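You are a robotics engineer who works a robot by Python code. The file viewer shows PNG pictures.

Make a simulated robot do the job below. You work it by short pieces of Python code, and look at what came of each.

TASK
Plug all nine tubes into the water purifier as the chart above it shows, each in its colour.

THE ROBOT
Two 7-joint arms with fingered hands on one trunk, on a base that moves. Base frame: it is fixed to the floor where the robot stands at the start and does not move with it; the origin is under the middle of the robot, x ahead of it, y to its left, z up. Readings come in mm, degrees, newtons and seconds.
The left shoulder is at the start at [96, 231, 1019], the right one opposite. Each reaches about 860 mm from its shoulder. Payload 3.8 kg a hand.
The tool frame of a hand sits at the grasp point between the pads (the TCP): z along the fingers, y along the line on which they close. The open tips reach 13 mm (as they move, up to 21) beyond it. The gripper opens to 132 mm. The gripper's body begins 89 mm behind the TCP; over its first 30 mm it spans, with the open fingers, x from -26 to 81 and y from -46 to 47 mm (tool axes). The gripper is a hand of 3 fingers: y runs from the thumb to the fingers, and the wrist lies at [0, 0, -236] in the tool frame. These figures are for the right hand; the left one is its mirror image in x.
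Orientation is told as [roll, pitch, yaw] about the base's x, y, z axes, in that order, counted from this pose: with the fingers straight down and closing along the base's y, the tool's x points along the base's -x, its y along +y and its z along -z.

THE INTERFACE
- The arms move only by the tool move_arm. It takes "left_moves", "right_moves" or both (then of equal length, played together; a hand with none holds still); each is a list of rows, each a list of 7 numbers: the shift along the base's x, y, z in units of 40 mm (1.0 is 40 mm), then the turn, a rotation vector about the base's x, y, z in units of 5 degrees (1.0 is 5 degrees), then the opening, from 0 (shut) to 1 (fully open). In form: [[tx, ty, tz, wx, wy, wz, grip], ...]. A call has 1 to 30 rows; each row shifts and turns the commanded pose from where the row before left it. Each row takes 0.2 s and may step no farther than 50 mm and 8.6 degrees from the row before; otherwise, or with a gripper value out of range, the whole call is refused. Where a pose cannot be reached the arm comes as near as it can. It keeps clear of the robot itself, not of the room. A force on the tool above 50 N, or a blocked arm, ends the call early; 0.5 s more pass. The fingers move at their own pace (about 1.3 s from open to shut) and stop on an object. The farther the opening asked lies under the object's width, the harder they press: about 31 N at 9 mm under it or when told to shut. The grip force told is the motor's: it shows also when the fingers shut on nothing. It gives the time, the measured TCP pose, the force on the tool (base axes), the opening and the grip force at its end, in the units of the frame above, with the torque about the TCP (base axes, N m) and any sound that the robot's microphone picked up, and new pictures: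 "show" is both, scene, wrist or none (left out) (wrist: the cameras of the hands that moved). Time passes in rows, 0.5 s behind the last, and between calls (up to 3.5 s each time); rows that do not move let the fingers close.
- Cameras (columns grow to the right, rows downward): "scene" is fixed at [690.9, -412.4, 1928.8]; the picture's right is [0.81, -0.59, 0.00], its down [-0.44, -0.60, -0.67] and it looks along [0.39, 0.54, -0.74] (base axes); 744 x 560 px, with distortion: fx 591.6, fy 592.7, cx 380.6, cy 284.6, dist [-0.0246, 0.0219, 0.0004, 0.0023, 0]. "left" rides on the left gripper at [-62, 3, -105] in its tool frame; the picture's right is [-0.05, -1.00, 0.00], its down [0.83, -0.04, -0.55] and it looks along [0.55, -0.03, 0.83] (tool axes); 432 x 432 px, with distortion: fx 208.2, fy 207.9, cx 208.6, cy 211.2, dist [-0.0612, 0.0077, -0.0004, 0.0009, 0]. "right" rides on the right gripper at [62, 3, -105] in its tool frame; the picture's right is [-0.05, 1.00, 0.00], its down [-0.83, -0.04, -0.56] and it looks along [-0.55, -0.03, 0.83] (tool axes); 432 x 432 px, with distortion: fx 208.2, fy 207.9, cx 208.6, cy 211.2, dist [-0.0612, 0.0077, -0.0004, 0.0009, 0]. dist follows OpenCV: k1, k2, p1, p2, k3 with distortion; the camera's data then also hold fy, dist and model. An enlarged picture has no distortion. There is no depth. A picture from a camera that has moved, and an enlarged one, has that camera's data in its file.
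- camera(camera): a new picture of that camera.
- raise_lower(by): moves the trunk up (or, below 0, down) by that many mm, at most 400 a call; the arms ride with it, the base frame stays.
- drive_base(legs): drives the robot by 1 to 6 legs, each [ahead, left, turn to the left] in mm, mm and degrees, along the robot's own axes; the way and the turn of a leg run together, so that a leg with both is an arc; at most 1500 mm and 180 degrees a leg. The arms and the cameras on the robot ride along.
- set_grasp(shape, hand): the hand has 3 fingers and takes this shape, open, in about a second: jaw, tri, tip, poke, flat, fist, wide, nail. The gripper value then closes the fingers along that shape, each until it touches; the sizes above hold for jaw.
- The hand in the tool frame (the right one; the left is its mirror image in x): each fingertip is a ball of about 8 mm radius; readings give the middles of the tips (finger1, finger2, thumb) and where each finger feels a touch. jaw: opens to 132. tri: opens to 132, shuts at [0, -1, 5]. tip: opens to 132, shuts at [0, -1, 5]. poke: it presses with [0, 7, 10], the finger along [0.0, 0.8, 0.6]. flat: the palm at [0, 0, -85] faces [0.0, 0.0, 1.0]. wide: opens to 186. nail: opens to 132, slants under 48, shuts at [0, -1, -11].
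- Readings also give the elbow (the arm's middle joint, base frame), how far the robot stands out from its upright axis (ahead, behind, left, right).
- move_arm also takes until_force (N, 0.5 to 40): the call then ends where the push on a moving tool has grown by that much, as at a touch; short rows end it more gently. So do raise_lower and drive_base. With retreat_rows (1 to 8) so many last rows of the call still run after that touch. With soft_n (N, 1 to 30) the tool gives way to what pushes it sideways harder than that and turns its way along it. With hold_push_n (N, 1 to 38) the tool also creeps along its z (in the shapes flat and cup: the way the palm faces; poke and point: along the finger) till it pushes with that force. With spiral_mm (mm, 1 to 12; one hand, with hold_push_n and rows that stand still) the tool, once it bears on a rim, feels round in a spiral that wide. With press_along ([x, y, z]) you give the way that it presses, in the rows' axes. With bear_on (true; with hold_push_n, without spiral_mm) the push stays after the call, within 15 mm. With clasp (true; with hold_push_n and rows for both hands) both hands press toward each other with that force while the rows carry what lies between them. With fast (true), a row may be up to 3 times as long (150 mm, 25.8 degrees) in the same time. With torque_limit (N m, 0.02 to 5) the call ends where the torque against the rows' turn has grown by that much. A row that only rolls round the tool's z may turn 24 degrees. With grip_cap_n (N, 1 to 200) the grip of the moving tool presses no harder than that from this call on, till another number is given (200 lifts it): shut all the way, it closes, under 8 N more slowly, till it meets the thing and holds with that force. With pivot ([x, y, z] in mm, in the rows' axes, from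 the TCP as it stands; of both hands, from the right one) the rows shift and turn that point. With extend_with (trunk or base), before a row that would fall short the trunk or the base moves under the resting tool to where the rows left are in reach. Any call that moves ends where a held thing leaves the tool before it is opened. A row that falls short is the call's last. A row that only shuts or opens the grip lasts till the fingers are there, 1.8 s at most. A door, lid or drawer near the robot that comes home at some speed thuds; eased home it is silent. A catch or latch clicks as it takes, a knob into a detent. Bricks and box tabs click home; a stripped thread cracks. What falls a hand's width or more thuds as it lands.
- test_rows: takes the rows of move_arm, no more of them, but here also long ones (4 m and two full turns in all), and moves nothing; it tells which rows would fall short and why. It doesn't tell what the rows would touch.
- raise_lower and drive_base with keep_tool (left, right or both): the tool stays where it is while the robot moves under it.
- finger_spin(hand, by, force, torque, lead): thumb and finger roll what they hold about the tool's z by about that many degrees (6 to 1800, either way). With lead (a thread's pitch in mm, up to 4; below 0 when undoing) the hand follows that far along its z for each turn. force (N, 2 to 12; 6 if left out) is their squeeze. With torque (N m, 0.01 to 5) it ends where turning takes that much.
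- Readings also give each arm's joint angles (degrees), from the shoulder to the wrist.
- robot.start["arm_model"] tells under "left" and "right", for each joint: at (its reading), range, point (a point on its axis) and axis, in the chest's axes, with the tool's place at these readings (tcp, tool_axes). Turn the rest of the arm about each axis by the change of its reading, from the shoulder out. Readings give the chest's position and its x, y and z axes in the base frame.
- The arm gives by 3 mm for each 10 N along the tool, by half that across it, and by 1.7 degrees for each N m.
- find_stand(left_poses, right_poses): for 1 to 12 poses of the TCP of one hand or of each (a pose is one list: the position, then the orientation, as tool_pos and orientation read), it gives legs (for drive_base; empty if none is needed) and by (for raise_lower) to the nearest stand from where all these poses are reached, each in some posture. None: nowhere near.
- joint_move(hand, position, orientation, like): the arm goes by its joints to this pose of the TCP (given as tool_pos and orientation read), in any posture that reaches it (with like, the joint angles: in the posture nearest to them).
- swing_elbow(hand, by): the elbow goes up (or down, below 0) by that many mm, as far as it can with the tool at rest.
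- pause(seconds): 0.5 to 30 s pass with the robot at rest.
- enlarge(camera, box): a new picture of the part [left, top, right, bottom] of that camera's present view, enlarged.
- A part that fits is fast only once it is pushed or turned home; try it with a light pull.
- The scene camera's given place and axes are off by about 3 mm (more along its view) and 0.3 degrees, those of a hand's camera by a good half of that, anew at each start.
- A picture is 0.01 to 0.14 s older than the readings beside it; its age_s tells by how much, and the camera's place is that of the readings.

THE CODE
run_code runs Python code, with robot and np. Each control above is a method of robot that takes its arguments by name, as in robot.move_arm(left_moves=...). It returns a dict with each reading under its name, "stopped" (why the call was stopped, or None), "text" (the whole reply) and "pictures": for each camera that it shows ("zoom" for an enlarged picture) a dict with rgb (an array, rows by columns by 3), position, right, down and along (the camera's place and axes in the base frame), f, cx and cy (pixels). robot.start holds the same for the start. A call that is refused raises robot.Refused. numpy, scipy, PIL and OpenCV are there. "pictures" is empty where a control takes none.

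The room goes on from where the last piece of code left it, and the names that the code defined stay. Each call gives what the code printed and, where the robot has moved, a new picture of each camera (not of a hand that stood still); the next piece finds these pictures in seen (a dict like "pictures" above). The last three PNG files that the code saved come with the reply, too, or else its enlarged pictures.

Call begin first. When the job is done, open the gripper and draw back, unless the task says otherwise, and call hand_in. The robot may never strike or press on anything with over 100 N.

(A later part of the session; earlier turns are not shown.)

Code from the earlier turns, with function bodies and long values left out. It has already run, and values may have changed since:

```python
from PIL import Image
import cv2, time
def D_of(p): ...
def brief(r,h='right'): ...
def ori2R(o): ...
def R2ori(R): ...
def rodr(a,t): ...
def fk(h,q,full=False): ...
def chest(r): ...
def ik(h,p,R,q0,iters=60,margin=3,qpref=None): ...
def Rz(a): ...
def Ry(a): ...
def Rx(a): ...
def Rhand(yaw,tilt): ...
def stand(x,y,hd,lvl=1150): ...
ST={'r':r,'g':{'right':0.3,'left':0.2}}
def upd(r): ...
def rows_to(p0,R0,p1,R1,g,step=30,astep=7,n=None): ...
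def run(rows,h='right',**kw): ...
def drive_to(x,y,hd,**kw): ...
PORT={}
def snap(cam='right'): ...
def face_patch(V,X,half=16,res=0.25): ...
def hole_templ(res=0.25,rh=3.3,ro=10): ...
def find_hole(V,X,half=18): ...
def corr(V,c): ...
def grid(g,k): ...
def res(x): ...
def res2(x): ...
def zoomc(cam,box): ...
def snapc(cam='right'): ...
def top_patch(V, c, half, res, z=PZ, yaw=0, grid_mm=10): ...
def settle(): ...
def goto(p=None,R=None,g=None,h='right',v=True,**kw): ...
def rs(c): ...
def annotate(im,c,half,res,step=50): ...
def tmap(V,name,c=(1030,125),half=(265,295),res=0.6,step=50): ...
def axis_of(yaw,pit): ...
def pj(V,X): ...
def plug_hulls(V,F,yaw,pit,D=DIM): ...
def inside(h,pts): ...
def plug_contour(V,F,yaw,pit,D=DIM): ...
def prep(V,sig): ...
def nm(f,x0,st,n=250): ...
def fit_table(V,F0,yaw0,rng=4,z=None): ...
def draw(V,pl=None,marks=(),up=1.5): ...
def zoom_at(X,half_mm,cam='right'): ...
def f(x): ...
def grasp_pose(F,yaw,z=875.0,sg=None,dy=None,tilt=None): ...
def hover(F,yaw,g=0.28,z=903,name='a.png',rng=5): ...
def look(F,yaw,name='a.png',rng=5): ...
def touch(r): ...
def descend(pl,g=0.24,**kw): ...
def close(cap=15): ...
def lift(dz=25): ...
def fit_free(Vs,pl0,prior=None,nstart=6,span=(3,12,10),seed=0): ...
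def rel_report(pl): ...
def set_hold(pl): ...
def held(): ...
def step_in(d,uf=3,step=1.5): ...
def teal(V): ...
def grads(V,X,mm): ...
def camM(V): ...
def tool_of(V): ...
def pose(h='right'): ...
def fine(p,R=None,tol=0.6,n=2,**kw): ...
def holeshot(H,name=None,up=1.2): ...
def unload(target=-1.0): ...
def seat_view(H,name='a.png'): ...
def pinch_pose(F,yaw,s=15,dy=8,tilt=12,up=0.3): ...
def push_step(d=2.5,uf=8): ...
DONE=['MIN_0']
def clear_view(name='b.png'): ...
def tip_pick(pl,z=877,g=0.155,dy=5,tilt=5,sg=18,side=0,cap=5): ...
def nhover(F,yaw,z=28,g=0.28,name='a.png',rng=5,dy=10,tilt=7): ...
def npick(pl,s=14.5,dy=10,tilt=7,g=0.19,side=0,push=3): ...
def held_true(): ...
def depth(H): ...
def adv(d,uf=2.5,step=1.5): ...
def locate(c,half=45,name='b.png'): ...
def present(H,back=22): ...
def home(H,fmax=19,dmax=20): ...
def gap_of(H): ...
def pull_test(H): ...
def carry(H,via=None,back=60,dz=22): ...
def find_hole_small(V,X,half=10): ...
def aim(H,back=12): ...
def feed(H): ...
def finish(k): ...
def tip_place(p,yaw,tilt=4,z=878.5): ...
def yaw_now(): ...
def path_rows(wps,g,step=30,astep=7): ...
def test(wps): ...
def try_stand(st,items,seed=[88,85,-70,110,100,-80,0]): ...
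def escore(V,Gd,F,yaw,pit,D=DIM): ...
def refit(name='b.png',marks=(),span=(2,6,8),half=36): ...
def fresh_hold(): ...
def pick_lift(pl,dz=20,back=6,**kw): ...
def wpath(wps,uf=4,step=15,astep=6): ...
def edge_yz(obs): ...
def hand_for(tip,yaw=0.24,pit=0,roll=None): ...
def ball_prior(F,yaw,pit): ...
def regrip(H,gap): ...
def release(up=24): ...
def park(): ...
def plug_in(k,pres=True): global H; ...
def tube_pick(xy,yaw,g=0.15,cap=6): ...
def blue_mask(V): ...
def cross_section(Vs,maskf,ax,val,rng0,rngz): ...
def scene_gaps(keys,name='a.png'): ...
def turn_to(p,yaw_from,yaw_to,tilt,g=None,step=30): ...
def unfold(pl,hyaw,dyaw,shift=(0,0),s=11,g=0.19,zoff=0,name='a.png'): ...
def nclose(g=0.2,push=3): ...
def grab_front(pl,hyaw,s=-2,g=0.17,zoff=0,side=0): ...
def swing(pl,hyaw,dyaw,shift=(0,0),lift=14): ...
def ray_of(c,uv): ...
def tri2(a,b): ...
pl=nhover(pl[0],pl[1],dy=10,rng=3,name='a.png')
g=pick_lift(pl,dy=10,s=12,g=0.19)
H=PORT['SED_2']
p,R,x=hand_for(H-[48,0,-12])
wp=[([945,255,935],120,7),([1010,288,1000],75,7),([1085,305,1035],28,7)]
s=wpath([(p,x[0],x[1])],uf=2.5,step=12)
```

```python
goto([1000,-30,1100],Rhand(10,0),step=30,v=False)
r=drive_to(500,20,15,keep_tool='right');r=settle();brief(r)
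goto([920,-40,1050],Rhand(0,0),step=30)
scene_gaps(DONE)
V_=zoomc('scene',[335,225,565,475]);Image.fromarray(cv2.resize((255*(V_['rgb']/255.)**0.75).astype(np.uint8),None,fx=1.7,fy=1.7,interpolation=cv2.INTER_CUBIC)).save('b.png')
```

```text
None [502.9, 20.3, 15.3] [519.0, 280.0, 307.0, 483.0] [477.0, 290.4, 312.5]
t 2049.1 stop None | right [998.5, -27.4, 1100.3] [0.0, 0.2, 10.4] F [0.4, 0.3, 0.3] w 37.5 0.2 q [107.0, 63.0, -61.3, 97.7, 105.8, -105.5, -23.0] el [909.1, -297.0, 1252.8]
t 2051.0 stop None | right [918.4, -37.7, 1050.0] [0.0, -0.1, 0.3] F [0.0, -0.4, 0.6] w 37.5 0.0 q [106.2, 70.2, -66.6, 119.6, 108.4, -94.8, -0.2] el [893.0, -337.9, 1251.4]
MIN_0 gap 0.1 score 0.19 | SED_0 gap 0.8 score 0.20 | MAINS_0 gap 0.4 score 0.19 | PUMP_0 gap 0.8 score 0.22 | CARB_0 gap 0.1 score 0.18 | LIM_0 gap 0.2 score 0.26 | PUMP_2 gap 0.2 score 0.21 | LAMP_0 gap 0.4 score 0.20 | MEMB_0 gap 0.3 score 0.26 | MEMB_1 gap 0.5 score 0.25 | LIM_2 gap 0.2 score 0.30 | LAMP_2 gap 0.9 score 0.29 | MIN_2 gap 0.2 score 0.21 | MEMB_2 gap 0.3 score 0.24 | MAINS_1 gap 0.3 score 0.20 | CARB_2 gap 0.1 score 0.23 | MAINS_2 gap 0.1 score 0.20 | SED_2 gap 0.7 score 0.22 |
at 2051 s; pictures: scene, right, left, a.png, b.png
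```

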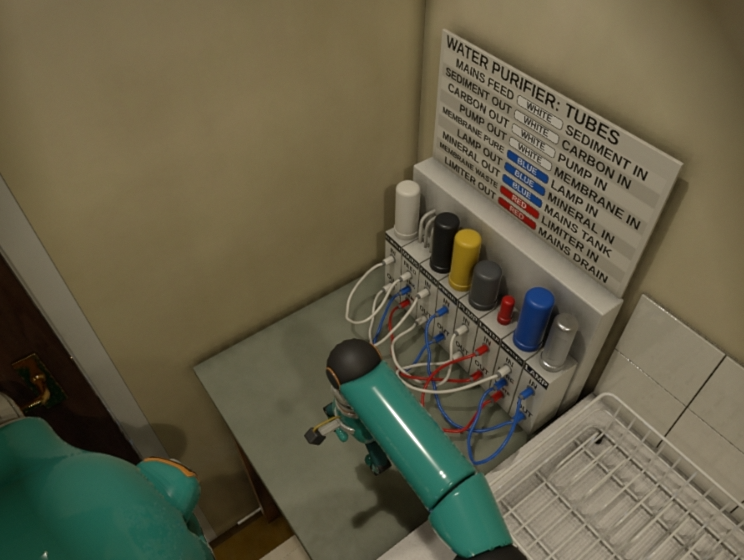

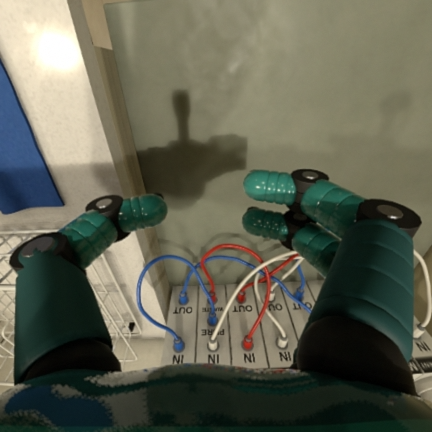

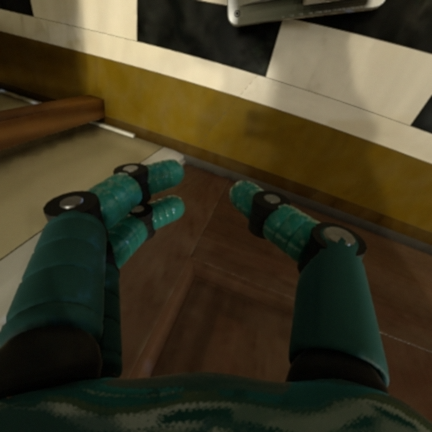

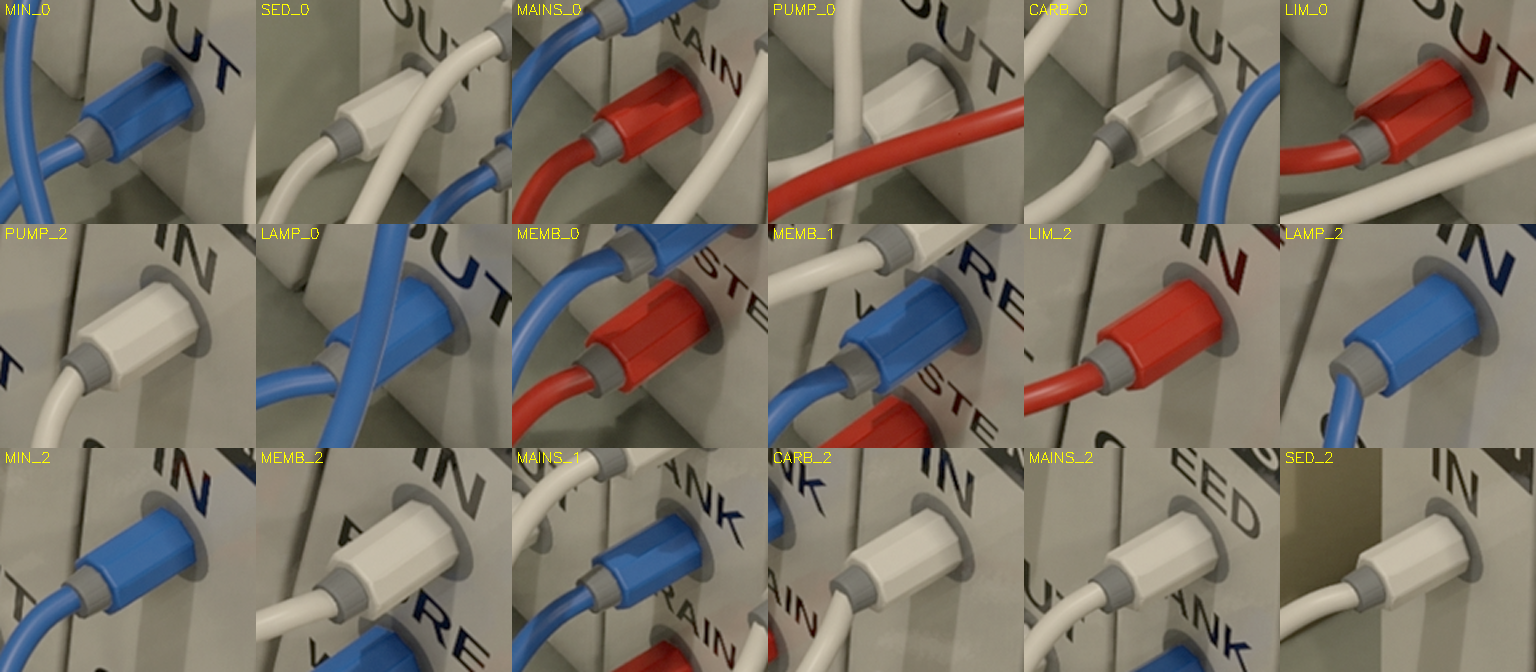

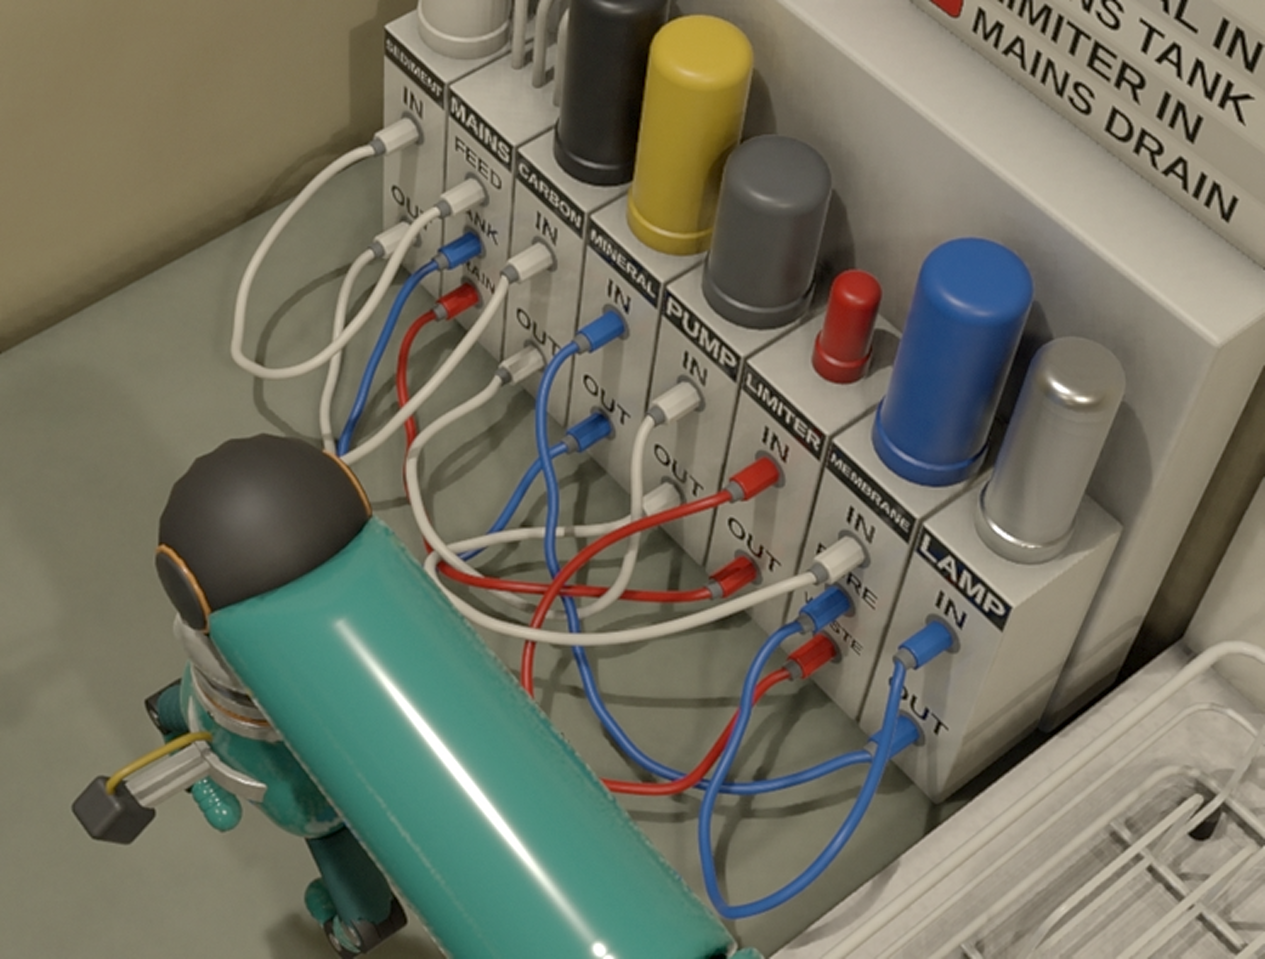

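```python
test([([840,-50,1050],Rhand(0,0))])
goto([840,-50,1050],Rhand(0,0),step=25,until_force=5)
goto(g=1.0)
upd(robot.pause(seconds=3))
V_=zoomc('scene',[335,235,565,475]);Image.fromarray(cv2.resize((255*(V_['rgb']/255.)**0.75).astype(np.uint8),None,fx=1.7,fy=1.7,interpolation=cv2.INTER_CUBIC)).save('b.png')
V_=zoomc('scene',[420,25,695,300]);Image.fromarray(cv2.resize(V_['rgb'],None,fx=1.4,fy=1.4,interpolation=cv2.INTER_CUBIC)).save('a.png')
```

```text
every row is in reach
right fingertips at the last pose, as now bent (base frame): [[825.0, -21.0, 1061.0], [849.0, -21.0, 1060.0], [837.0, -78.0, 1062.0]]
t 2055.2 stop None | right [837.4, -48.5, 1048.3] [0.0, -0.1, 0.3] F [0.5, 0.2, 0.2] w 37.5 0.0 q [107.9, 72.3, -63.2, 135.1, 113.6, -92.4, 13.9] el [882.9, -344.4, 1261.0]
t 2057.1 stop None | right [837.4, -48.5, 1048.2] [0.0, -0.1, 0.3] F [0.0, 0.2, 0.9] w 132.2 0.0 q [107.8, 72.3, -63.2, 135.0, 113.6, -92.4, 13.9] el [882.9, -344.4, 1261.0]
at 2060 s; pictures: scene, right, b.png, a.png
```

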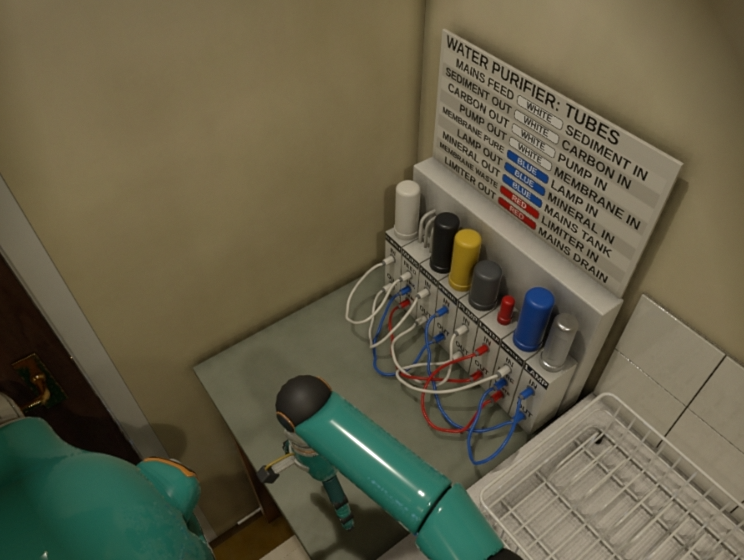

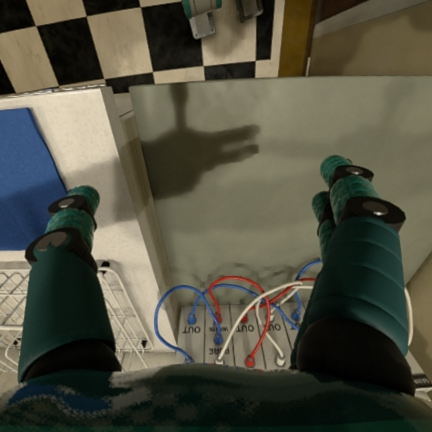

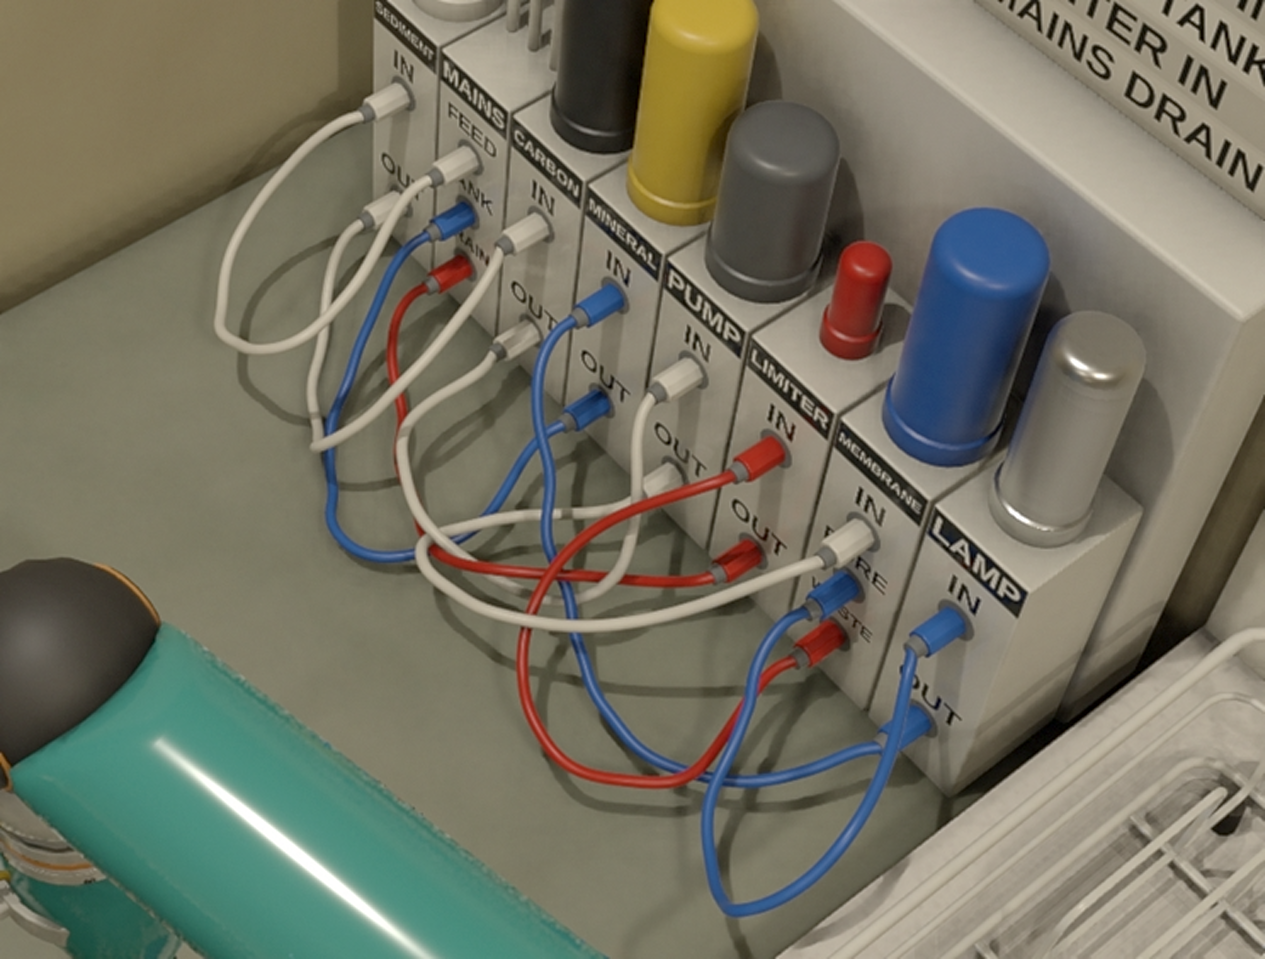

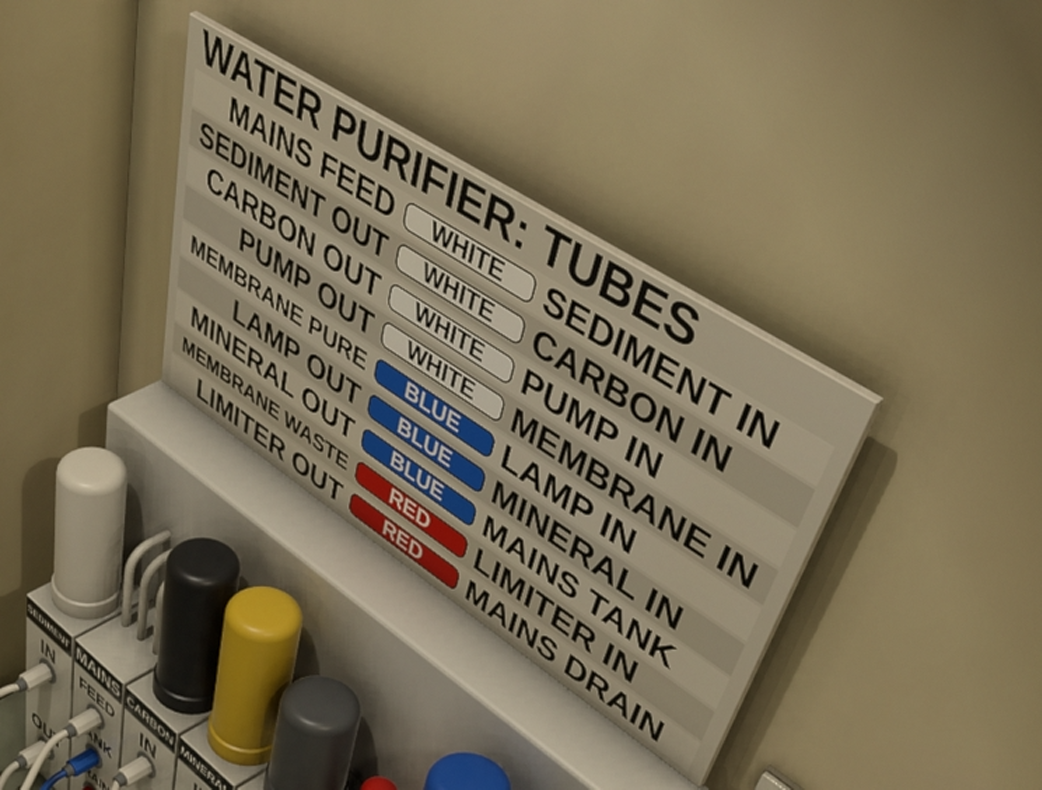

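Request:
hand_in()

```text
Handed in.
```

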